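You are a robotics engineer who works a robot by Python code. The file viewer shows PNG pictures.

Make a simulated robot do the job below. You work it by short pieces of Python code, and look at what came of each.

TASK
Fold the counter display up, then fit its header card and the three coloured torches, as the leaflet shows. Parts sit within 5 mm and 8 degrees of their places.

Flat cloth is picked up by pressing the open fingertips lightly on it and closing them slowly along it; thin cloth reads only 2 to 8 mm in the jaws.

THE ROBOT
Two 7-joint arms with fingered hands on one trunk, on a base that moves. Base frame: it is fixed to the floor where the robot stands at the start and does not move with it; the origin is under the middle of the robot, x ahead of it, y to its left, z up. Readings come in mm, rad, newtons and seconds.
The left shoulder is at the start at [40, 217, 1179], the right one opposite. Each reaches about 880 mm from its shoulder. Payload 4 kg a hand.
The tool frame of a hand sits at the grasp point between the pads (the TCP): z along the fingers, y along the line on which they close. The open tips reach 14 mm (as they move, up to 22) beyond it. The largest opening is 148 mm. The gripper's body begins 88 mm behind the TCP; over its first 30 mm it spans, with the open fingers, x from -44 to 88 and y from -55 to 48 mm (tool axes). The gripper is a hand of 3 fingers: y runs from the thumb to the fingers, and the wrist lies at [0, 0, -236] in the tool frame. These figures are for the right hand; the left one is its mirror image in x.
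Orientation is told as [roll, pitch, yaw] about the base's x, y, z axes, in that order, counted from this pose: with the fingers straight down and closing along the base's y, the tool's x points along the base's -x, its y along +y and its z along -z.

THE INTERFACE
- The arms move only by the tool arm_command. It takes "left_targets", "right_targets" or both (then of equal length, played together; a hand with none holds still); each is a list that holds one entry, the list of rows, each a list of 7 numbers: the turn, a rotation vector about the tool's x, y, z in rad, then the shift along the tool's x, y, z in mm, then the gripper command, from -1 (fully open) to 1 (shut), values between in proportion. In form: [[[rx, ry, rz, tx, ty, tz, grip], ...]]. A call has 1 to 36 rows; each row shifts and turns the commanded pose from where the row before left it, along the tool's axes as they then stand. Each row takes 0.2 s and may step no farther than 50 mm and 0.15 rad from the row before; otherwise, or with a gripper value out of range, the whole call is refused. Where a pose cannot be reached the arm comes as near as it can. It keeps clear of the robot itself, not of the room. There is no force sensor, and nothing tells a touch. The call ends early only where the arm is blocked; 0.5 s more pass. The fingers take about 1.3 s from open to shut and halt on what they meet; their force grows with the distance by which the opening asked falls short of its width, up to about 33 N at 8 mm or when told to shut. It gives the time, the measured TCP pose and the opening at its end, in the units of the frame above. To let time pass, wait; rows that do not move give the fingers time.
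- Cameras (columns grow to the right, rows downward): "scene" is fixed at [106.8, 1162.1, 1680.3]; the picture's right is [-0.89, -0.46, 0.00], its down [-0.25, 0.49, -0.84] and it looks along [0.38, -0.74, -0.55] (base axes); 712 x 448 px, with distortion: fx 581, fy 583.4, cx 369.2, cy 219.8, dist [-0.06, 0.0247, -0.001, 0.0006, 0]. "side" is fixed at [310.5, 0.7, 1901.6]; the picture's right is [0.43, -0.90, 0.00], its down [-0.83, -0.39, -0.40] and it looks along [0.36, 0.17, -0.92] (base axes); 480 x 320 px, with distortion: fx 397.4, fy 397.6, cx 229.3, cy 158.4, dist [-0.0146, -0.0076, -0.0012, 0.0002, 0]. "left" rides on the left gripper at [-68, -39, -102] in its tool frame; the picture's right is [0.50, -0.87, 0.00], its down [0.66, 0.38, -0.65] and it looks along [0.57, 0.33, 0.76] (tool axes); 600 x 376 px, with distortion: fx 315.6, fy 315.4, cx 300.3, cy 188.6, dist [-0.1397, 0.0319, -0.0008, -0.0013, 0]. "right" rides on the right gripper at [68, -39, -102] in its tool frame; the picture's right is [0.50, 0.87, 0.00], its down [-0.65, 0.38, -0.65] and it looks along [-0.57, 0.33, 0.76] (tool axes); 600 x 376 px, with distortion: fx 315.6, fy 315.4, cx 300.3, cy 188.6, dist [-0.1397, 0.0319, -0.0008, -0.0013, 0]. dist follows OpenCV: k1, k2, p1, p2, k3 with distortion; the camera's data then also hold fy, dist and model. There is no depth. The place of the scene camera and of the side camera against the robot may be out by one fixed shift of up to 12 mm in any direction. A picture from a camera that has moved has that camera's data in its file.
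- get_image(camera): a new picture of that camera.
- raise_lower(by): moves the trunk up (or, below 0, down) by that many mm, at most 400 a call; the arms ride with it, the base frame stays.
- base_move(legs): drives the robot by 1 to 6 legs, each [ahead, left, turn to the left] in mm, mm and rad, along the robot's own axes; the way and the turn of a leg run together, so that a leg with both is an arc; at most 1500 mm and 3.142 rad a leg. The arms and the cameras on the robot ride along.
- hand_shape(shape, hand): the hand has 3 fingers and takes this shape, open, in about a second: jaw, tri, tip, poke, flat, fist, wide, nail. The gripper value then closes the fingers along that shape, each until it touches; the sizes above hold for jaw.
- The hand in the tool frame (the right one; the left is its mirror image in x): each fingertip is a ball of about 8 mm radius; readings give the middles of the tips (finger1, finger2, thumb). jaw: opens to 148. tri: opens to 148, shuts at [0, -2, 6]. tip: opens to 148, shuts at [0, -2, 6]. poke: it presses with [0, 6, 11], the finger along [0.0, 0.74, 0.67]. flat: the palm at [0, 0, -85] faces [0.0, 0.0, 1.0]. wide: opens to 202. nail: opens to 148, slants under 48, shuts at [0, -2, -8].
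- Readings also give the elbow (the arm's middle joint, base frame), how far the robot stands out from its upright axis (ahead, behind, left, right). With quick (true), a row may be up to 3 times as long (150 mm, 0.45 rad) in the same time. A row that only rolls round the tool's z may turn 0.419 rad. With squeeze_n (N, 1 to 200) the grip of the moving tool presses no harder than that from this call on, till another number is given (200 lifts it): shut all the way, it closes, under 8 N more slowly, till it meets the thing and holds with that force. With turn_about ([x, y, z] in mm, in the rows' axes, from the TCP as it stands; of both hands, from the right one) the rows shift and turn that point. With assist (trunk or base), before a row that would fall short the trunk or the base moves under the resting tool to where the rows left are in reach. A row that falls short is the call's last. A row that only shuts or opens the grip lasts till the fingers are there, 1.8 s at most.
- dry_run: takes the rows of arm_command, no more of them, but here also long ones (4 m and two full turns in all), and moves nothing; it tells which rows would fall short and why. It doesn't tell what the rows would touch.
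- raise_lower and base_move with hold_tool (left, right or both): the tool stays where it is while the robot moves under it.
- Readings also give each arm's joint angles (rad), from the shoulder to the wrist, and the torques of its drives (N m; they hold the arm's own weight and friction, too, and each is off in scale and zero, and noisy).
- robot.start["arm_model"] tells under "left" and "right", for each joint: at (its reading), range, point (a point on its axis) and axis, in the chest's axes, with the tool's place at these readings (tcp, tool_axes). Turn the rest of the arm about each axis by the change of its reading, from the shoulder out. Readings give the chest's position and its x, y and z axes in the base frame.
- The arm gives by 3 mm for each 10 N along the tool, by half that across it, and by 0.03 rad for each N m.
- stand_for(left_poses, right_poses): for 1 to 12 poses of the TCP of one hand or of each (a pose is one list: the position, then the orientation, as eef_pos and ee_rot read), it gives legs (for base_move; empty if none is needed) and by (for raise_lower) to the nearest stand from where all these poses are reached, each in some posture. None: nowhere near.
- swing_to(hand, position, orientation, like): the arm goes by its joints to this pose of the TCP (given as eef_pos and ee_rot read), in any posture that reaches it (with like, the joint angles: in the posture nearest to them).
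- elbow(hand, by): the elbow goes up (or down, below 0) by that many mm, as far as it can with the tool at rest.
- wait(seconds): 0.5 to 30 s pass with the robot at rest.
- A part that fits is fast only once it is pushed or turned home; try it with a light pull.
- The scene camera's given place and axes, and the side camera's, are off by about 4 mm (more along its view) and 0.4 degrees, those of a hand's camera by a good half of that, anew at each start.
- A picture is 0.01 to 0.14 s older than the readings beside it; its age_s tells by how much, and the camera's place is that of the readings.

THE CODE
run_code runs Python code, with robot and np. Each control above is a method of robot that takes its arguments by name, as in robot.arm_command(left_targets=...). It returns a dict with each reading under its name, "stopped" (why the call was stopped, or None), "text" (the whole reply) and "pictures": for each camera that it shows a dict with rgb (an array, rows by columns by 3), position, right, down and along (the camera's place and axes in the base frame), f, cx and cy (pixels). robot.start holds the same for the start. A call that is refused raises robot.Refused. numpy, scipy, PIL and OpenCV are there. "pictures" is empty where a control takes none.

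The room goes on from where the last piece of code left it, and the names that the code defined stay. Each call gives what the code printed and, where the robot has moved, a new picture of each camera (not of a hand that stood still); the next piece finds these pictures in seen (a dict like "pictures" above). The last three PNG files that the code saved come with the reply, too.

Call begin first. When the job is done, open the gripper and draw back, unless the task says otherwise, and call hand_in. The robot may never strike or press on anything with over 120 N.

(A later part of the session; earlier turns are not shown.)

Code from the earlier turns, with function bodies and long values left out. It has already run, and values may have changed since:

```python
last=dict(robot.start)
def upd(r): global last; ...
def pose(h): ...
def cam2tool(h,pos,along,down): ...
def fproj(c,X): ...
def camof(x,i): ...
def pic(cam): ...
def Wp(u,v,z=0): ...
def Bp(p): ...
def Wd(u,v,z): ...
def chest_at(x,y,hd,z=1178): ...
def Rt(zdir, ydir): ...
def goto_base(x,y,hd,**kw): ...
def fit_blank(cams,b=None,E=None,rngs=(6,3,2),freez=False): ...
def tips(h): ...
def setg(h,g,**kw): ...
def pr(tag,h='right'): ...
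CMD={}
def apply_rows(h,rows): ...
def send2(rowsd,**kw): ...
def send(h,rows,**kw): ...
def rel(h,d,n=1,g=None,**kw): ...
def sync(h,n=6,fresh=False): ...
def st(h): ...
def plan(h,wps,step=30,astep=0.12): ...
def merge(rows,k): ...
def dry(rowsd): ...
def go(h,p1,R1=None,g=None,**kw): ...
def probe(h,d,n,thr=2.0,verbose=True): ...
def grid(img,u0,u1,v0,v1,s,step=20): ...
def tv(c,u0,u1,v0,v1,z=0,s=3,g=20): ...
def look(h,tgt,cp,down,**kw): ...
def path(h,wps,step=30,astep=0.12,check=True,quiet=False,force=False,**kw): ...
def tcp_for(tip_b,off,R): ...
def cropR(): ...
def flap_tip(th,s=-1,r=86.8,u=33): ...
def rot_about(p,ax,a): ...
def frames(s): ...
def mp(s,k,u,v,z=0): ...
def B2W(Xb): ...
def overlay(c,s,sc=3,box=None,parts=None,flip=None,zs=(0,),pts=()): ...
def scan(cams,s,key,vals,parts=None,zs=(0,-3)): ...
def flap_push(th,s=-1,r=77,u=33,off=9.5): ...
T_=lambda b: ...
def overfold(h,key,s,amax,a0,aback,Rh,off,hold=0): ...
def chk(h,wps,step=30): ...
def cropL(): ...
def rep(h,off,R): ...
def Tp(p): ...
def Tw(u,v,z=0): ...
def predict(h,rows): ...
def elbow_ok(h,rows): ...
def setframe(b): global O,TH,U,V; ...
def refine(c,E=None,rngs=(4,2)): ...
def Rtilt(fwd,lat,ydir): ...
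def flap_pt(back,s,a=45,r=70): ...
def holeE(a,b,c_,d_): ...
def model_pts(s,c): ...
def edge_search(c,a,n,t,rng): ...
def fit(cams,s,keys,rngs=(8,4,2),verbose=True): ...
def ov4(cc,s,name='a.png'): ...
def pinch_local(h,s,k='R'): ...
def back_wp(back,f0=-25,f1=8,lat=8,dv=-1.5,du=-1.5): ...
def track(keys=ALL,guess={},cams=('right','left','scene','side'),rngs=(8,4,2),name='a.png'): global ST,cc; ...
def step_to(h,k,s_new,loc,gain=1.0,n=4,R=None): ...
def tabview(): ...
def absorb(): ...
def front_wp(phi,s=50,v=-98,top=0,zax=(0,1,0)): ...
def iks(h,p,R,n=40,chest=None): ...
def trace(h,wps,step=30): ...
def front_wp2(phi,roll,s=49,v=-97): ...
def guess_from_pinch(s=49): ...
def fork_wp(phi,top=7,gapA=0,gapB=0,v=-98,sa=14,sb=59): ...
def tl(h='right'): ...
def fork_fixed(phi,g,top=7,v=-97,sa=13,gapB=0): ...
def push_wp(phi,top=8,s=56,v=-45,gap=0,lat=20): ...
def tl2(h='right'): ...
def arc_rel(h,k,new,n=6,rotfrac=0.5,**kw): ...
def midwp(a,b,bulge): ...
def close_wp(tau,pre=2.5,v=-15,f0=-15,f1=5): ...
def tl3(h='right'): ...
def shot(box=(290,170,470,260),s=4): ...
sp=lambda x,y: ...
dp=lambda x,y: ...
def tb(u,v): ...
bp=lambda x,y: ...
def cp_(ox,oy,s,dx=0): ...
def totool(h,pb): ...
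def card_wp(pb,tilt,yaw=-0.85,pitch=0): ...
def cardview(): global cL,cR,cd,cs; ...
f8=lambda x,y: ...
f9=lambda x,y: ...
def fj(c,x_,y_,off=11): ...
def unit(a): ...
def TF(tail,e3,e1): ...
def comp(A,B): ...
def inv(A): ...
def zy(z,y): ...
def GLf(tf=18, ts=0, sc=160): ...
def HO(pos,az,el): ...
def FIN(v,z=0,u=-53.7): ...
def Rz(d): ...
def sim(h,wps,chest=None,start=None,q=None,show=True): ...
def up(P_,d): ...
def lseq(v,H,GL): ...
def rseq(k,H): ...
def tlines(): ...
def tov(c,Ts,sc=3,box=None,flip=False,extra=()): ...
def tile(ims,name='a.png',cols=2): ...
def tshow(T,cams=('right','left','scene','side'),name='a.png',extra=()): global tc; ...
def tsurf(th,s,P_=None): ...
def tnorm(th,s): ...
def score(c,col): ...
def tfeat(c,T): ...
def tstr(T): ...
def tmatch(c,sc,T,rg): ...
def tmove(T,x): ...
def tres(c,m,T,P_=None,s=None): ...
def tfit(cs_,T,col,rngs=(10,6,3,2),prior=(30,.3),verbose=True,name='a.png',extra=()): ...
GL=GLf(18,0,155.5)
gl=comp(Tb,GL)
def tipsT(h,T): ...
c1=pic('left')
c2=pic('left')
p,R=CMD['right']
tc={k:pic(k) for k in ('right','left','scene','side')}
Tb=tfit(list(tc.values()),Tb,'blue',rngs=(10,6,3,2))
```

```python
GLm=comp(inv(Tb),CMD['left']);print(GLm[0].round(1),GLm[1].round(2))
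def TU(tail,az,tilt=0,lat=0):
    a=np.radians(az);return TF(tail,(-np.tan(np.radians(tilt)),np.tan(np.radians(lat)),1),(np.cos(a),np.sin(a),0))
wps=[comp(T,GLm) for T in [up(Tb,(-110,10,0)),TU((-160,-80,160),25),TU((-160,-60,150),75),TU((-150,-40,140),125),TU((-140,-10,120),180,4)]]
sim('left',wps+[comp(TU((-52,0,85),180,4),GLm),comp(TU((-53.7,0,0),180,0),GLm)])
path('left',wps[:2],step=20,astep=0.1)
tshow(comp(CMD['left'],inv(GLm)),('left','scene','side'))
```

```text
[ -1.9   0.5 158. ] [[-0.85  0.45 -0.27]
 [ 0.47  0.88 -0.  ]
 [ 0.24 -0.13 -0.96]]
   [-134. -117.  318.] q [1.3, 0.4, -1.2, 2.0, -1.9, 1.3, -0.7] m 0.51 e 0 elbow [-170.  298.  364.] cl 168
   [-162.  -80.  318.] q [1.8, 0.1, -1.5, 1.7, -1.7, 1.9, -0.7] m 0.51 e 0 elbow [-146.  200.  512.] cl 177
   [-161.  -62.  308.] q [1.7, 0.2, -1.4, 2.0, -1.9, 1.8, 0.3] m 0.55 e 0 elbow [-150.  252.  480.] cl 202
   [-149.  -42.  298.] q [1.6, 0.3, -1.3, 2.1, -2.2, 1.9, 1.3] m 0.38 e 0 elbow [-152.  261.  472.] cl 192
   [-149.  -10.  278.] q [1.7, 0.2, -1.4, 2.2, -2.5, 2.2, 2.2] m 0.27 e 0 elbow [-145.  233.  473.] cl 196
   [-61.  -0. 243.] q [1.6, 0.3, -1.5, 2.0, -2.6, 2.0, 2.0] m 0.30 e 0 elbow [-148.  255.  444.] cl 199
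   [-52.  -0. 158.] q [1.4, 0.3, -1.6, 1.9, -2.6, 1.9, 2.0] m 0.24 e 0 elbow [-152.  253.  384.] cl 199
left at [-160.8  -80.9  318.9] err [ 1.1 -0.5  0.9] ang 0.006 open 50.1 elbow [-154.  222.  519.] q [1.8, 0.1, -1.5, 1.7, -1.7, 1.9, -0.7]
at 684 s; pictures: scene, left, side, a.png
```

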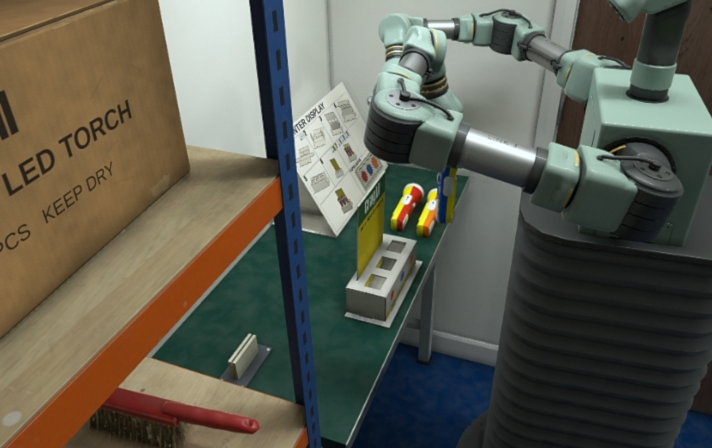

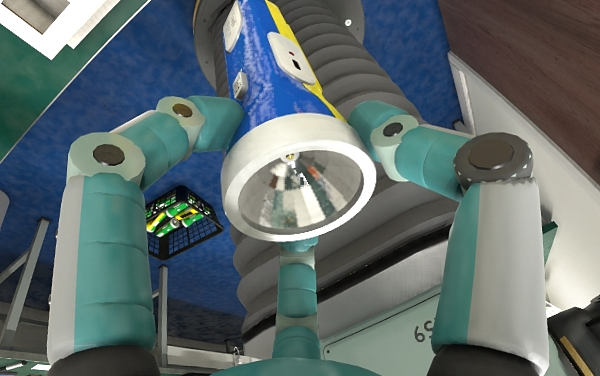

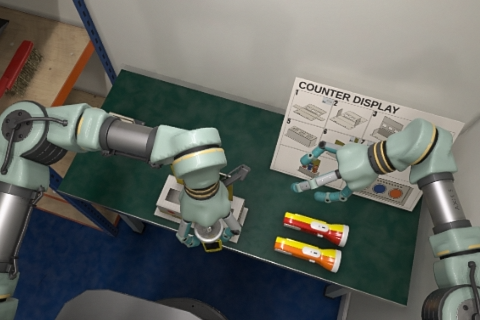

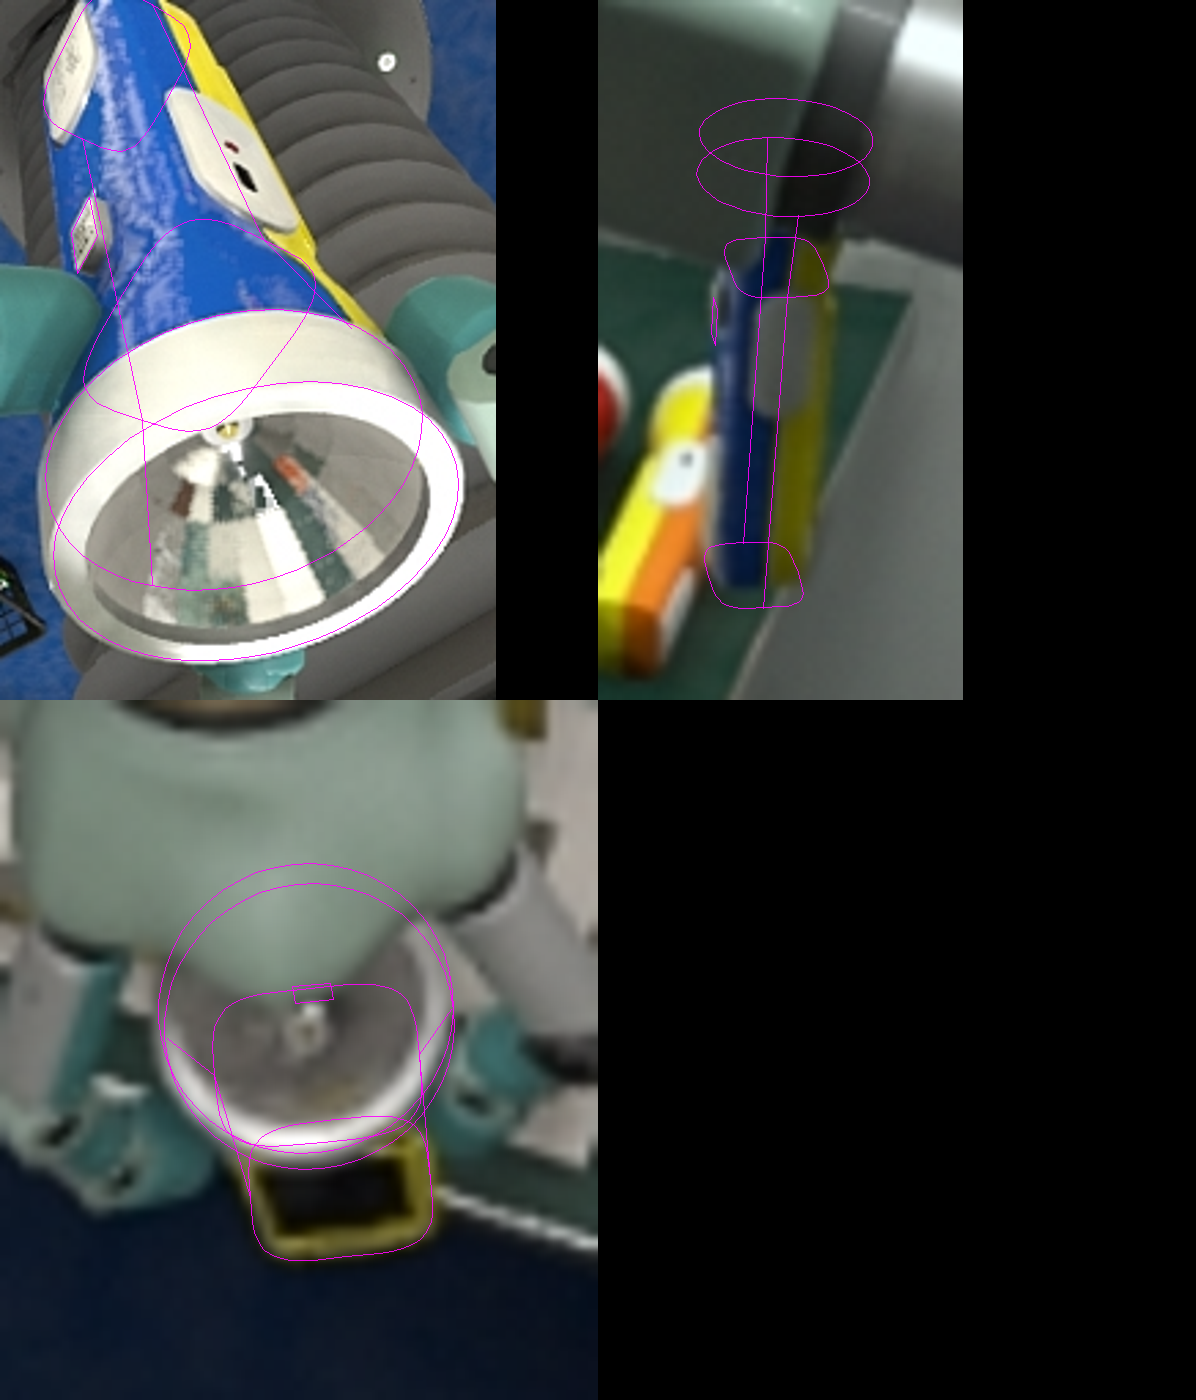

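```python
path('left',wps[2:]+[comp(TU((-85,0,88),180,4),GLm)],step=20,astep=0.1)
pv,Rv=cam2tool('right',Wp(-85,-283,190),Wp(-54,0,85)-Wp(-85,-283,190),Wd(0,0,1))
print(Bp(pv))
wr=[(Wp(0,-230,280),Rt((0,0.2,-1),(-1,0,0))),(Wp(-50,-190,170),Rt((0,0.3,-1),(-0.9,0.4,0))),(pv,Rv)]
sim('right',wr)
```

```text
left at [-94.1  -1.  244. ] err [ 0.  -0.5 -1.8] ang 0.005 open 49.9 elbow [-154.  274.  442.] q [1.6, 0.2, -1.5, 2.1, -2.6, 2.1, 2.1]
[ -72.46 -164.22  139.14]
   [   0. -230.  280.] q [2.0, 0.8, -2.0, 1.7, -1.6, 1.6, 0.4] m 0.62 e 0 elbow [-202. -496.  531.] cl -520
   [ -50. -190.  170.] q [1.7, 0.9, -1.9, 1.9, -1.8, 1.2, 1.1] m 0.57 e 0 elbow [-198. -510.  463.] cl -510
   [ -72. -164.  139.] q [1.6, 1.0, -1.8, 2.0, -1.8, 1.0, 1.5] m 0.47 e 0 elbow [-221. -535.  419.] cl -535
at 691 s; pictures: scene, left, side
```

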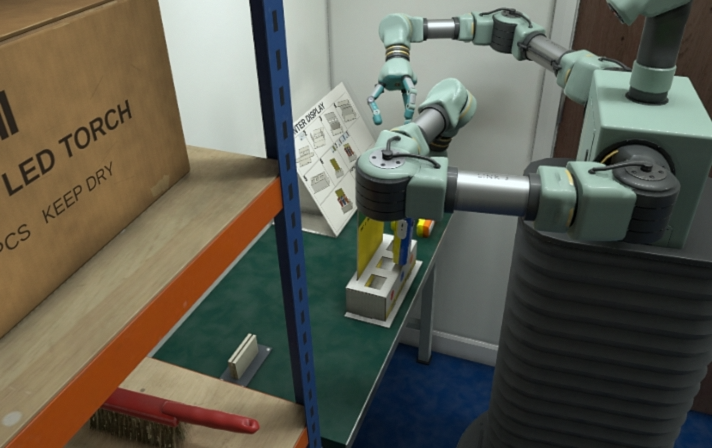

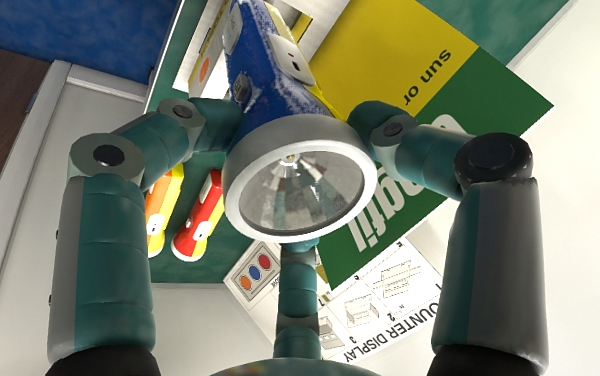

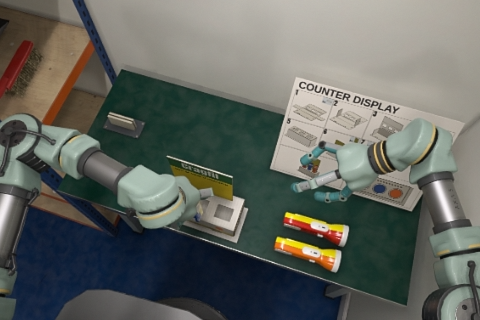

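```python
pv,Rv=cam2tool('right',Wp(-50,-290,205),Wp(-60,0,115)-Wp(-50,-290,205),Wd(0,0,1))
print(Bp(pv),[Bp(pv+Rv@np.array(t)).round() for t in [[-71,41,6],[71,41,6],[0,-82,6]]])
path('right',[(Wp(0,-230,280),Rt((0,0.2,-1),(-1,0,0))),(Wp(-35,-190,185),Rt((0,0.35,-1),(-0.9,0.4,0)),-0.6),(pv,Rv,-1)])
Tb=comp(CMD['left'],inv(GLm));print(tstr(Tb))
tc={k:pic(k) for k in ('right','left','scene','side')}
Tb=tfit(list(tc.values()),Tb,'blue',rngs=(10,6,3,2));print(tipsT('left',Tb))
track(['du','dv','yaw'],rngs=(3,2),name=None)
```

```text
[ -54.67 -168.14  160.49] [array([-57., -95., 199.]), array([-125., -202.,  134.]), array([  17., -197.,  134.])]
right at [ -56.1 -169.9  159.3] err [-1.4 -1.8 -1.2] ang 0.006 open 146.8 elbow [-217. -514.  420.] q [1.5, 1.0, -1.8, 1.9, -1.6, 1.1, 1.1]
tail [-85.  -0.  88.] head [-97.   -0.  260.1] e1 [-1.    0.   -0.07]
n [71, 47, 62, 12] med res 0.70 tail [-88.8   5.5  90.1] head [-99.    0.2 262.3] e1 [-1.   -0.01 -0.06]
[array([ 26.9,   2.9, 140.3]), array([-19.3,  28.5, 154.7]), array([-18.2, -25.5, 152.8])]
{'du': 0.5, 'dv': 0.1, 'yaw': -0.1}
{'right': ['base:15/16', 'top:128/128', 'R:41/43'], 'left': ['base:33/33', 'top:18/19', 'front:2/2'], 'scene': ['base:104/104', 'top:115/118', 'front:24/27', 'L:7/7'], 'side': ['base:80/81', 'top:58/62', 'front:4/6']}
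at 694 s; pictures: scene, right, side, a.png
```

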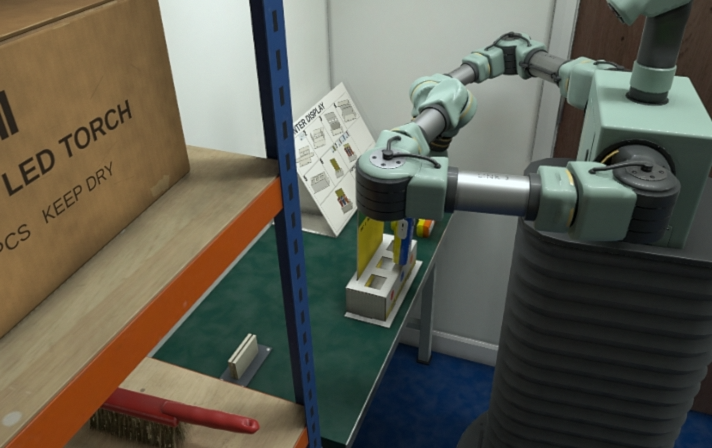

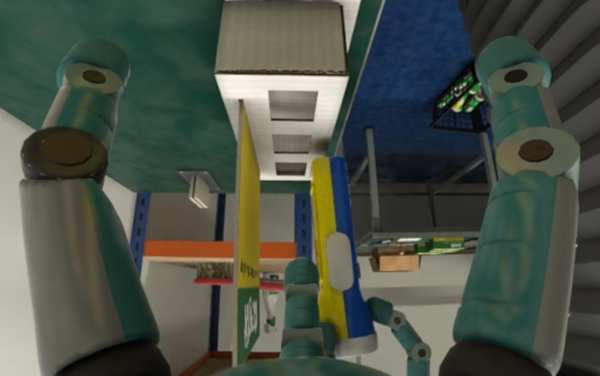

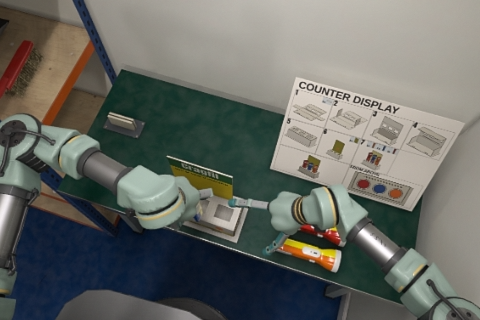

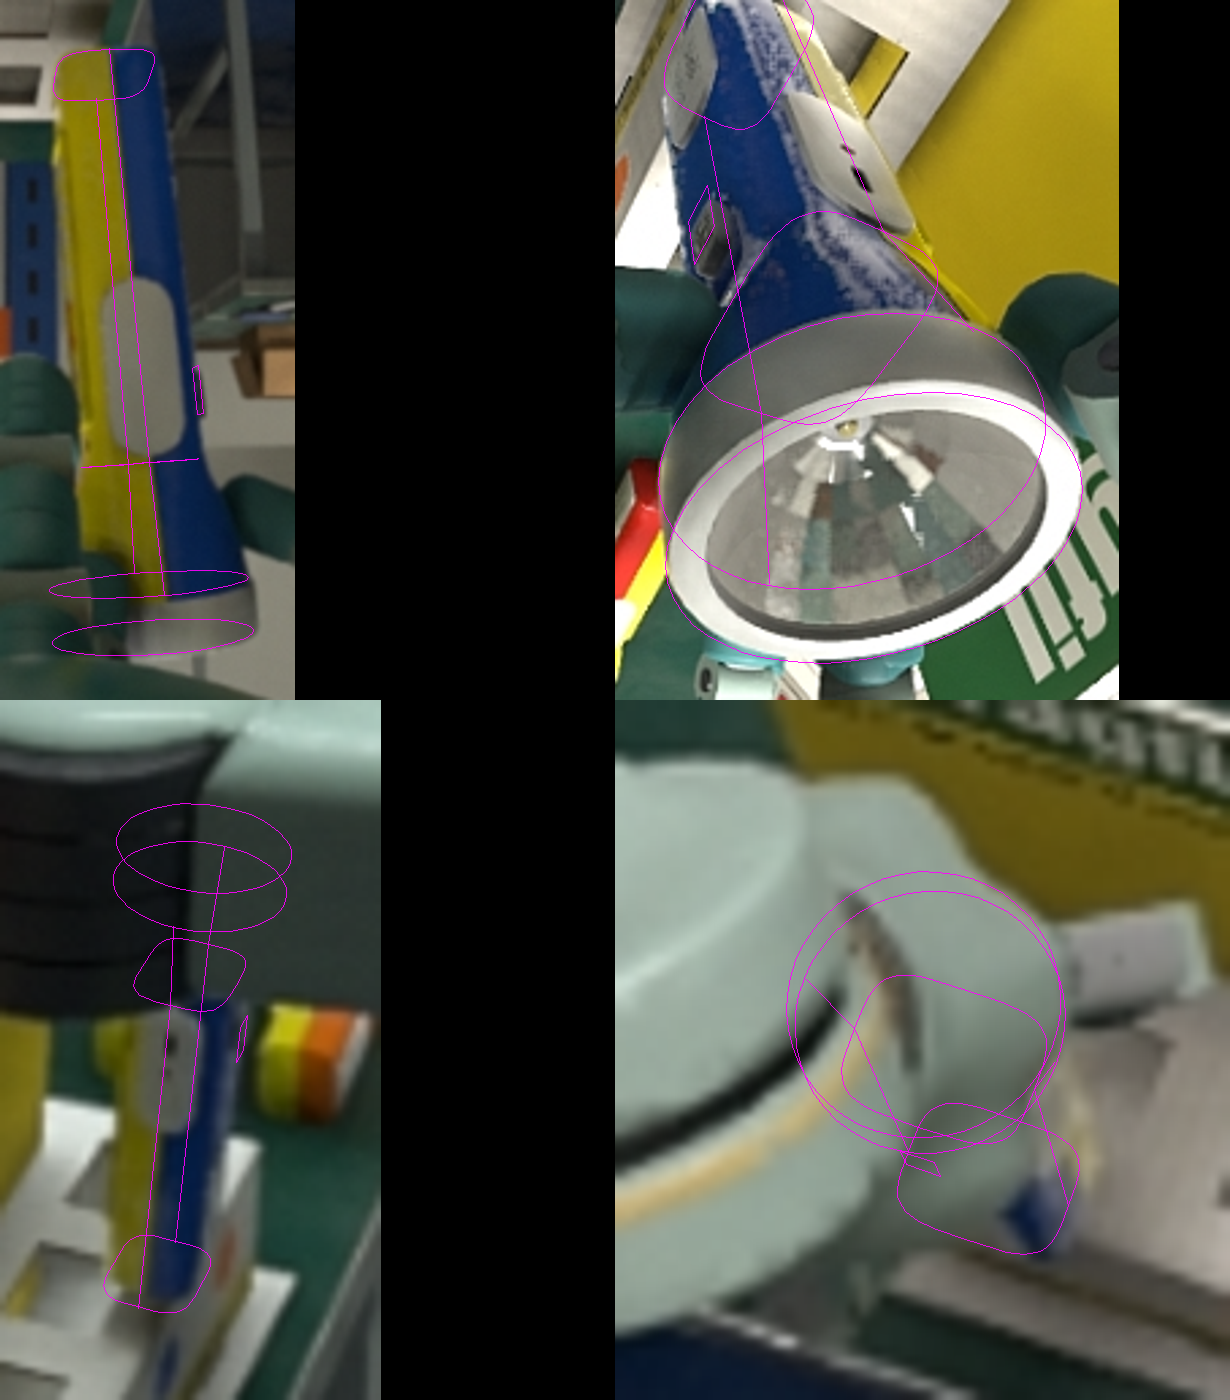

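```python
absorb()
def hole(v): 
    cs_=[(-35.6,v-22.65),(-35.6,v+22.65),(-72.1,v+22.65),(-72.1,v-22.65),(-35.6,v-22.65)]
    return np.vstack([np.linspace(Wp(*a,69.3),Wp(*b,69.3),6) for a,b in zip(cs_[:-1],cs_[1:])])
GLm=comp(inv(Tb),CMD['left'])
path('left',[comp(TU((-53.5,0,86),180,4),GLm),comp(TU((-53.5,0,77),180,4),GLm)],step=8,astep=0.03)
def tcheck(col,v,rngs=(6,3,2)):
    global tc
    tc={k:pic(k) for k in ('right','left','scene','side')}
    T=tfit(list(tc.values()),comp(CMD['left'],inv(GLm)),col,rngs=rngs,name=None,prior=(6,.1))
    ims=[]
    for k,c in tc.items():
        uv=fproj(c,np.vstack([hole(v),Wp(-54,v,110),Wp(-54,v,55)]));x0,y0=np.maximum(uv.min(0)-14,0).astype(int);x1,y1=np.minimum(uv.max(0)+14,c['rgb'].shape[1::-1]).astype(int)
        if x1-x0<10 or y1-y0<10: continue
        sc=min(600/(y1-y0),480/(x1-x0));box=(x0,y0,x1,y1)
        ims.append((tov(c,[T],sc,box,extra=[hole(v)]),tov(c,[],sc,box)))
    tile([a for a,b in ims]+[b for a,b in ims],cols=len(ims));return T
Tb=tcheck('blue',0)
```

```text
frame: table coords [  0.5 -23.8   0. ] yaw -0.84
left at [-60.1  -3.1 232.9] err [ 0.4 -1.9  0.2] ang 0.003 open 49.9 elbow [-156.  283.  430.] q [1.6, 0.3, -1.5, 2.0, -2.6, 2.0, 2.0]
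n [58, 33, 37, 10] med res 0.46 tail [-51.3   0.1  77.4] head [-64.   -1.  249.5] e1 [-1.   -0.04 -0.07]
at 696 s; pictures: scene, left, side, a.png
```

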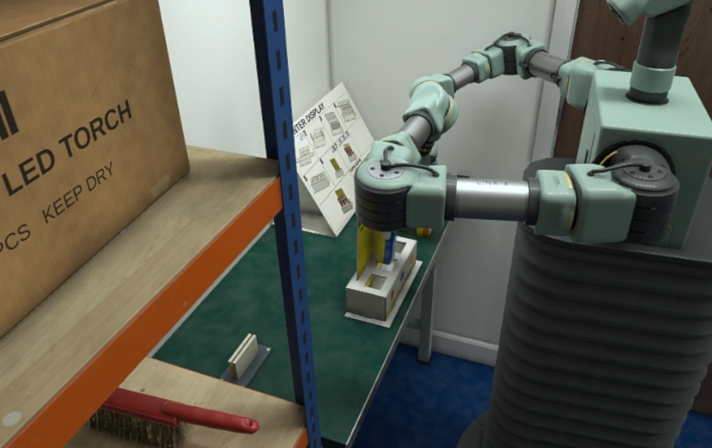

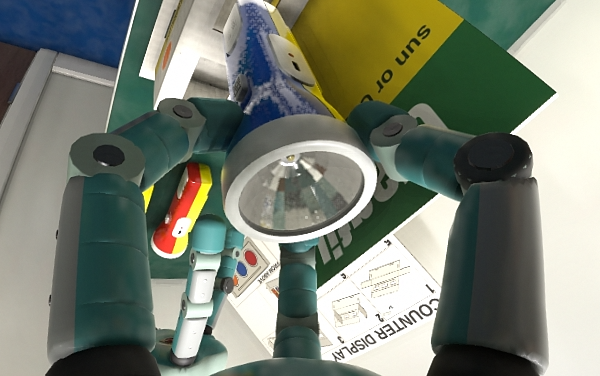

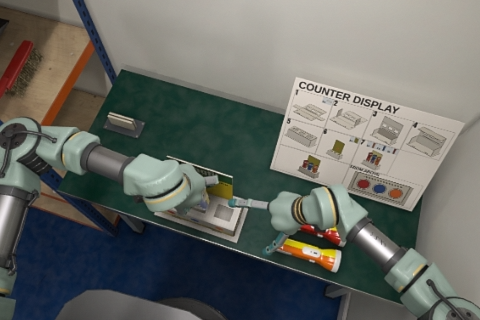

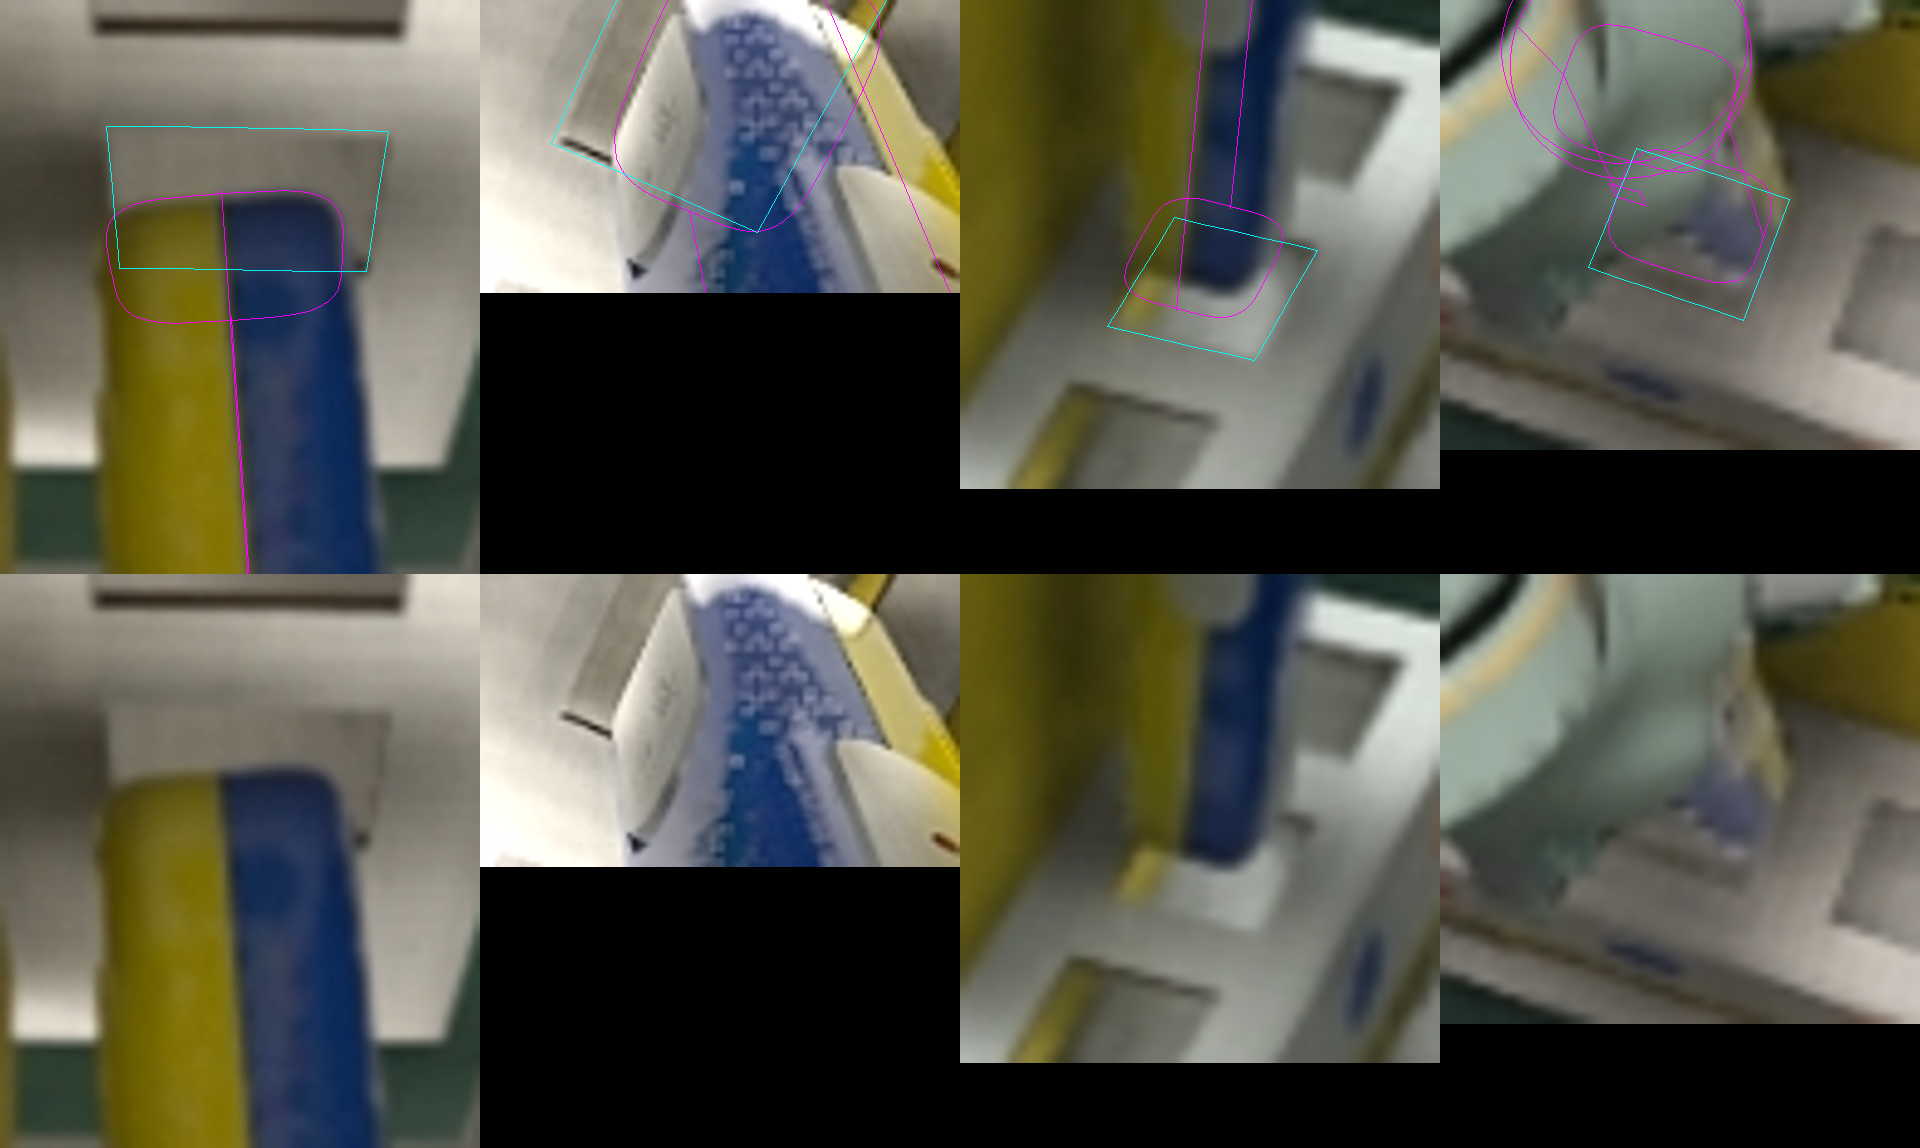

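```python
GLm=comp(inv(up(Tb,(0,-1.5,0.5))),CMD['left'])
path('left',[comp(TU((-53.8,0,76),180,4),GLm),comp(TU((-53.8,0,70.5),180,4),GLm)],step=3,astep=0.02);print(last['left_joint torques'])
Tb=tcheck('blue',0)
```

```text
left at [-62.5   1.3 224.4] err [-0.2  0.2 -0.8] ang 0.006 open 50.0 elbow [-159.  292.  422.] q [1.5, 0.3, -1.5, 2.0, -2.6, 2.0, 2.0]
[16.22, 0.72, 6.87, 0.73, -0.4, -0.2, -0.03]
n [61, 37, 40, 8] med res 0.45 tail [-55.6   2.1  69.8] head [-67.    3.1 241.9] e1 [-1.   -0.   -0.07]
at 697 s; pictures: scene, left, side, a.png
```

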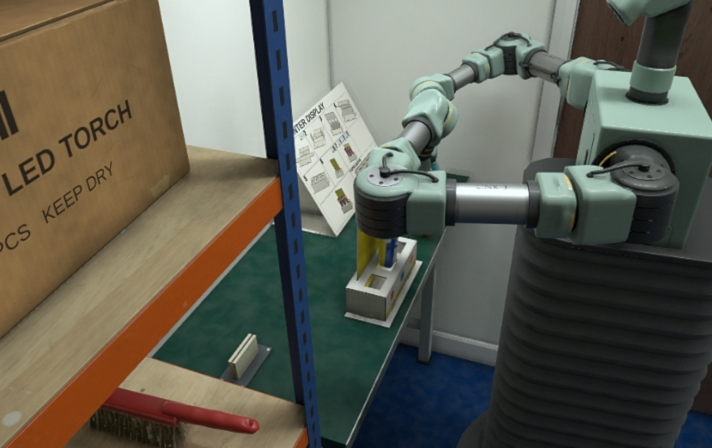

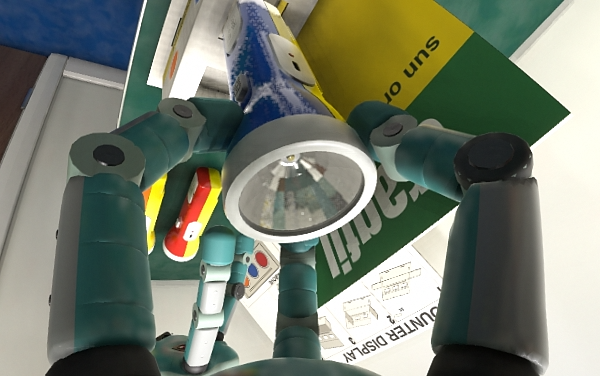

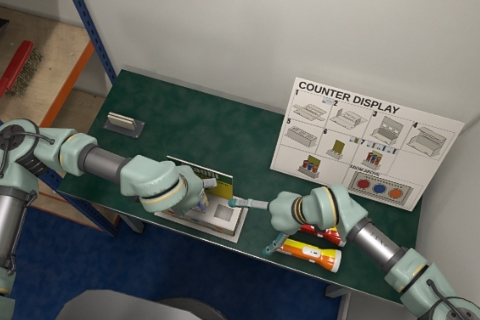

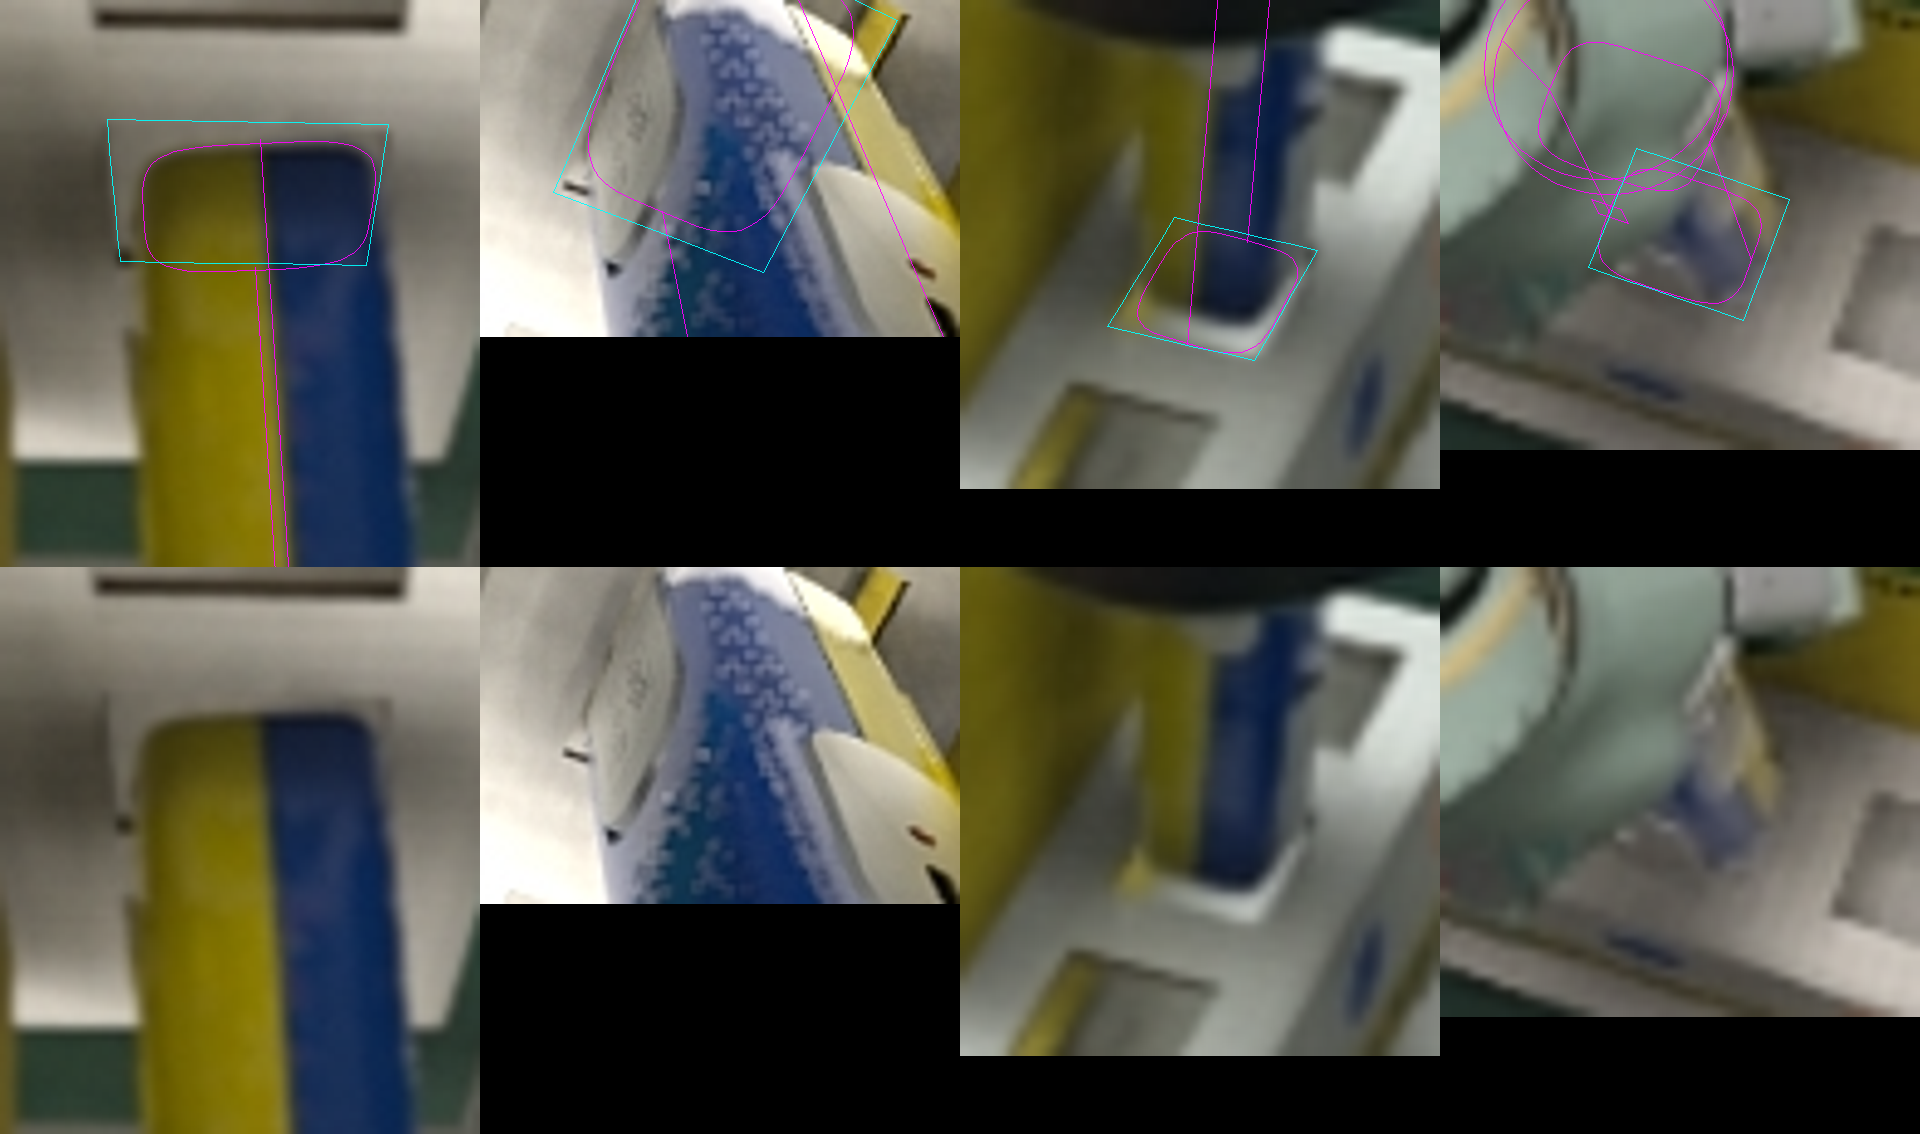

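```python
GLm=comp(inv(up(comp(CMD['left'],inv(GLm)),(-1.3,0,0))),CMD['left'])
for z_ in (70.5,66,62,58):
    path('left',[comp(TU((-53.8,0,z_),180,4),GLm)],step=2,astep=0.02);tq=last['left_joint torques'];print(tq)
    if tq[0]<13.5: break
Tb=tcheck('blue',0)
```

```text
left at [-60.6   1.7 225.2] err [ 0.4  0.6 -0. ] ang 0.008 open 50.4 elbow [-159.  292.  422.] q [1.5, 0.3, -1.5, 2.0, -2.6, 2.0, 2.0]
[17.79, -0.61, 7.55, -0.21, -0.37, -0.35, 0.0]
left at [-60.6   1.1 223.6] err [0.4 0.  2.9] ang 0.008 open 50.3 elbow [-157.  289.  422.] q [1.5, 0.3, -1.5, 2.0, -2.6, 2.0, 2.0]
[13.7, -0.82, 5.11, -0.16, 0.06, -0.11, -0.01]
left at [-59.3   0.8 223.2] err [ 1.8 -0.2  6.5] ang 0.009 open 50.9 elbow [-157.  290.  422.] q [1.5, 0.3, -1.5, 2.0, -2.6, 2.0, 2.0]
[11.5, -0.22, 3.13, 0.56, 0.35, 0.1, 0.04]
n [41, 28, 30, 9] med res 0.61 tail [-54.6   9.4  63. ] head [-62.8   0.7 235. ] e1 [-1.   -0.04 -0.05]
at 700 s; pictures: scene, side, a.png
```

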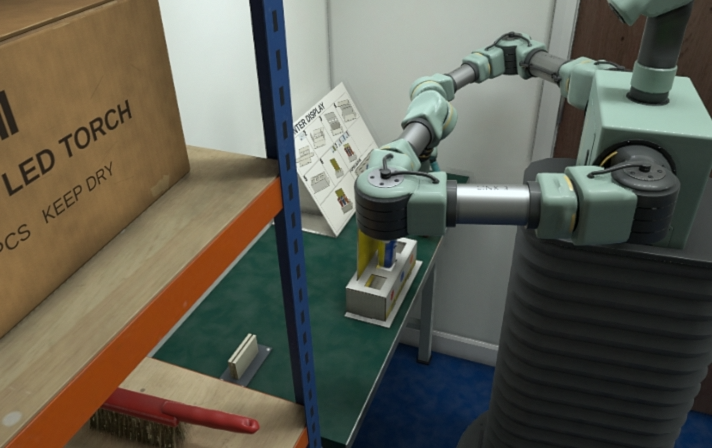

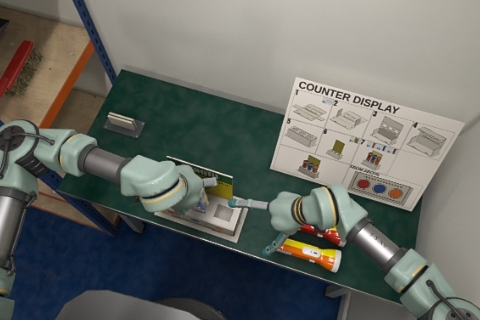

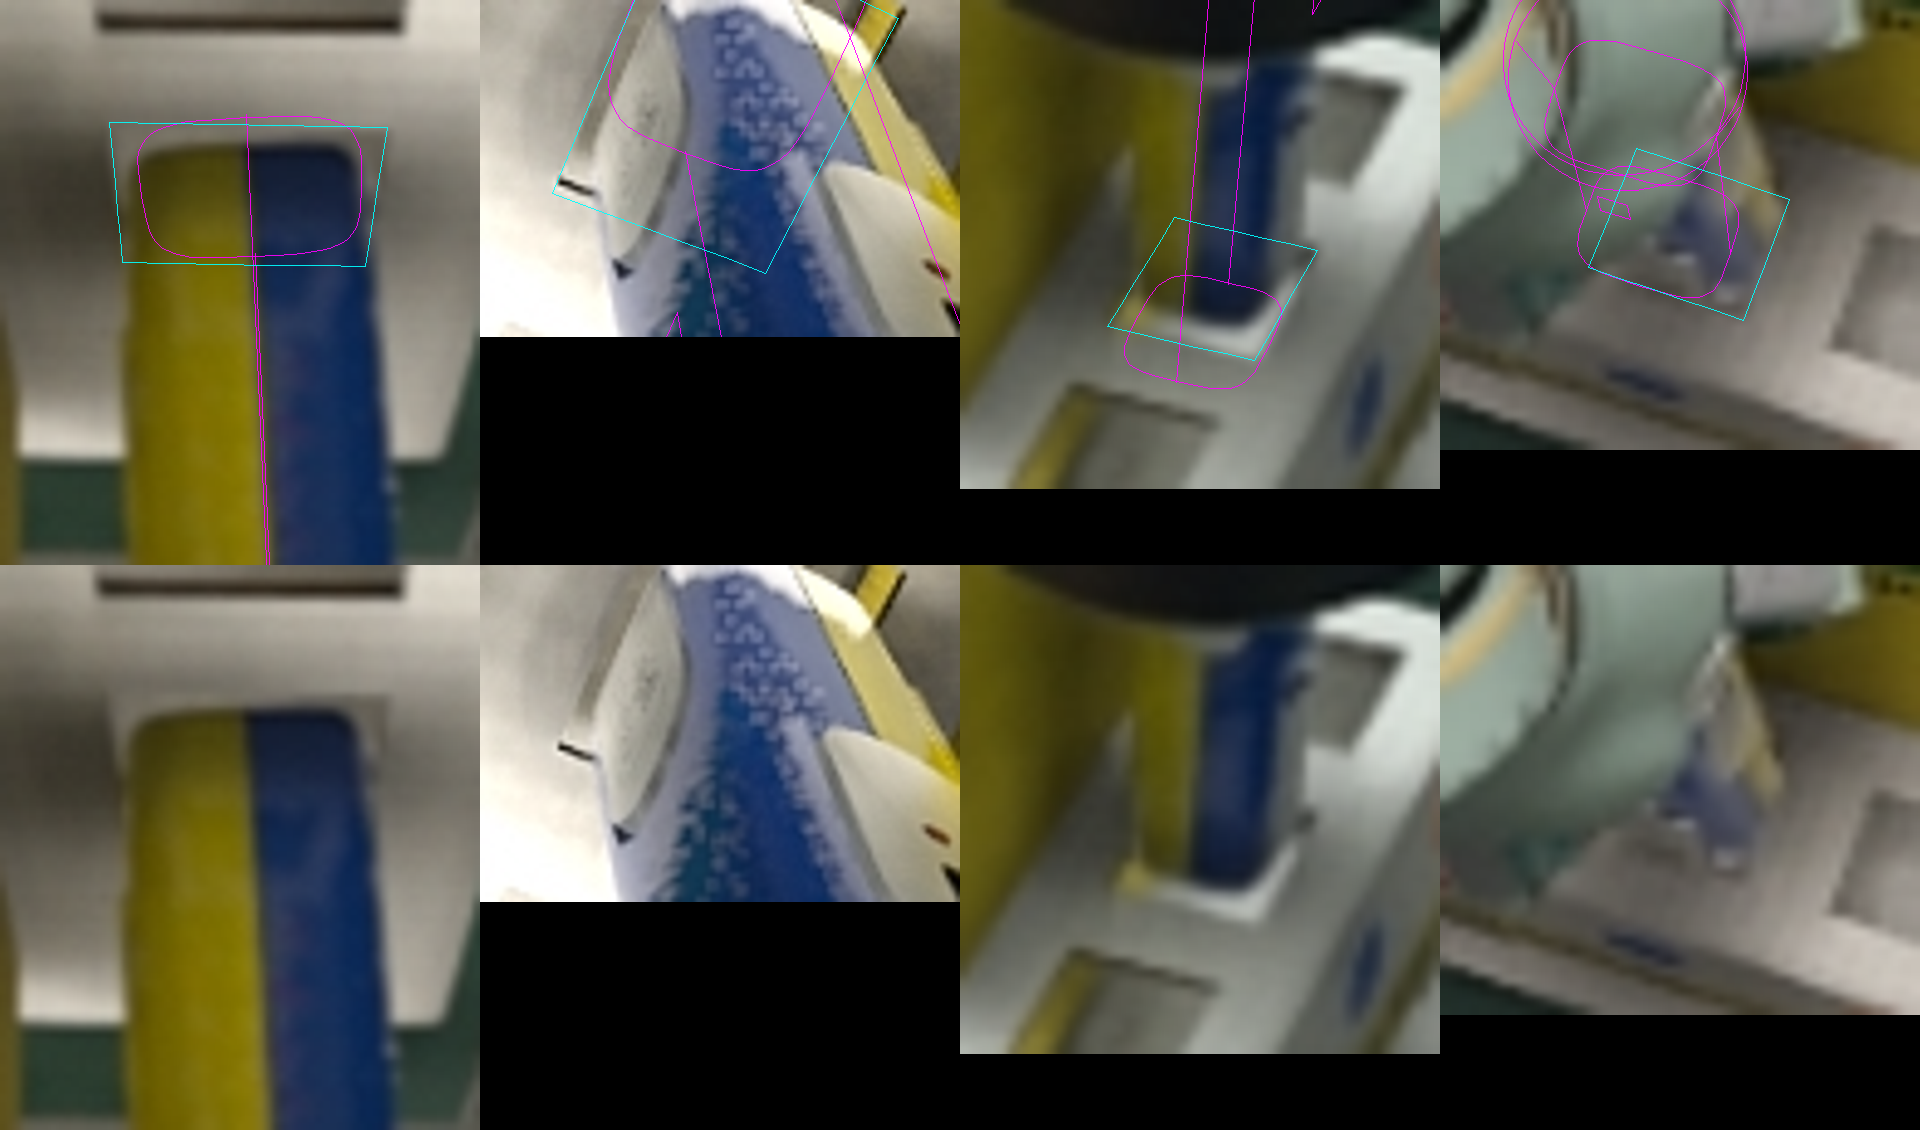

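```python
path('left',[comp(TU((-53.8,0,72),180,4),GLm)],step=3,astep=0.02)
GLm=comp(inv(up(comp(CMD['left'],inv(GLm)),(0,-2.2,0))),CMD['left'])
for z_ in (72,68.5,66,63,60):
    path('left',[comp(TU((-53.8,0,z_),180,3),GLm)],step=2,astep=0.02);tq=last['left_joint torques'];print(tq)
    if tq[0]<14.5: break
Tb=tcheck('blue',0,(3,2))
```

```text
left at [-59.9   0.3 228.3] err [ 1.1 -0.8  1.6] ang 0.008 open 50.7 elbow [-159.  291.  427.] q [1.5, 0.3, -1.5, 2.0, -2.6, 2.0, 2.0]
left at [-59.3   3.5 226.1] err [-1.   0.2 -0.7] ang 0.006 open 50.6 elbow [-158.  291.  421.] q [1.5, 0.3, -1.5, 2.0, -2.6, 2.0, 2.0]
[16.29, 0.12, 6.51, 0.19, -0.4, -0.31, -0.09]
left at [-57.1   3.4 223.6] err [1.3 0.1 0.3] ang 0.006 open 50.6 elbow [-158.  288.  420.] q [1.5, 0.3, -1.5, 2.0, -2.6, 2.0, 2.0]
[16.29, -0.35, 6.48, 0.12, -0.42, -0.32, 0.03]
left at [-57.3   3.2 224. ] err [ 1.  -0.   3.2] ang 0.006 open 50.9 elbow [-156.  292.  420.] q [1.5, 0.3, -1.5, 2.0, -2.6, 2.0, 2.0]
[14.82, 0.64, 5.43, 0.33, 0.0, -0.2, -0.05]
left at [-57.7   3.  223.8] err [ 0.6 -0.3  6. ] ang 0.008 open 50.9 elbow [-156.  292.  420.] q [1.5, 0.3, -1.5, 2.0, -2.6, 2.0, 2.0]
[12.2, -1.68, 3.51, 0.82, 0.25, -0.24, 0.1]
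n [51, 18, 16, 10] med res 0.45 tail [-55.9  14.   64.5] head [-62.4   3.  236.5] e1 [-1.   -0.04 -0.04]
at 704 s; pictures: scene, side, a.png
```

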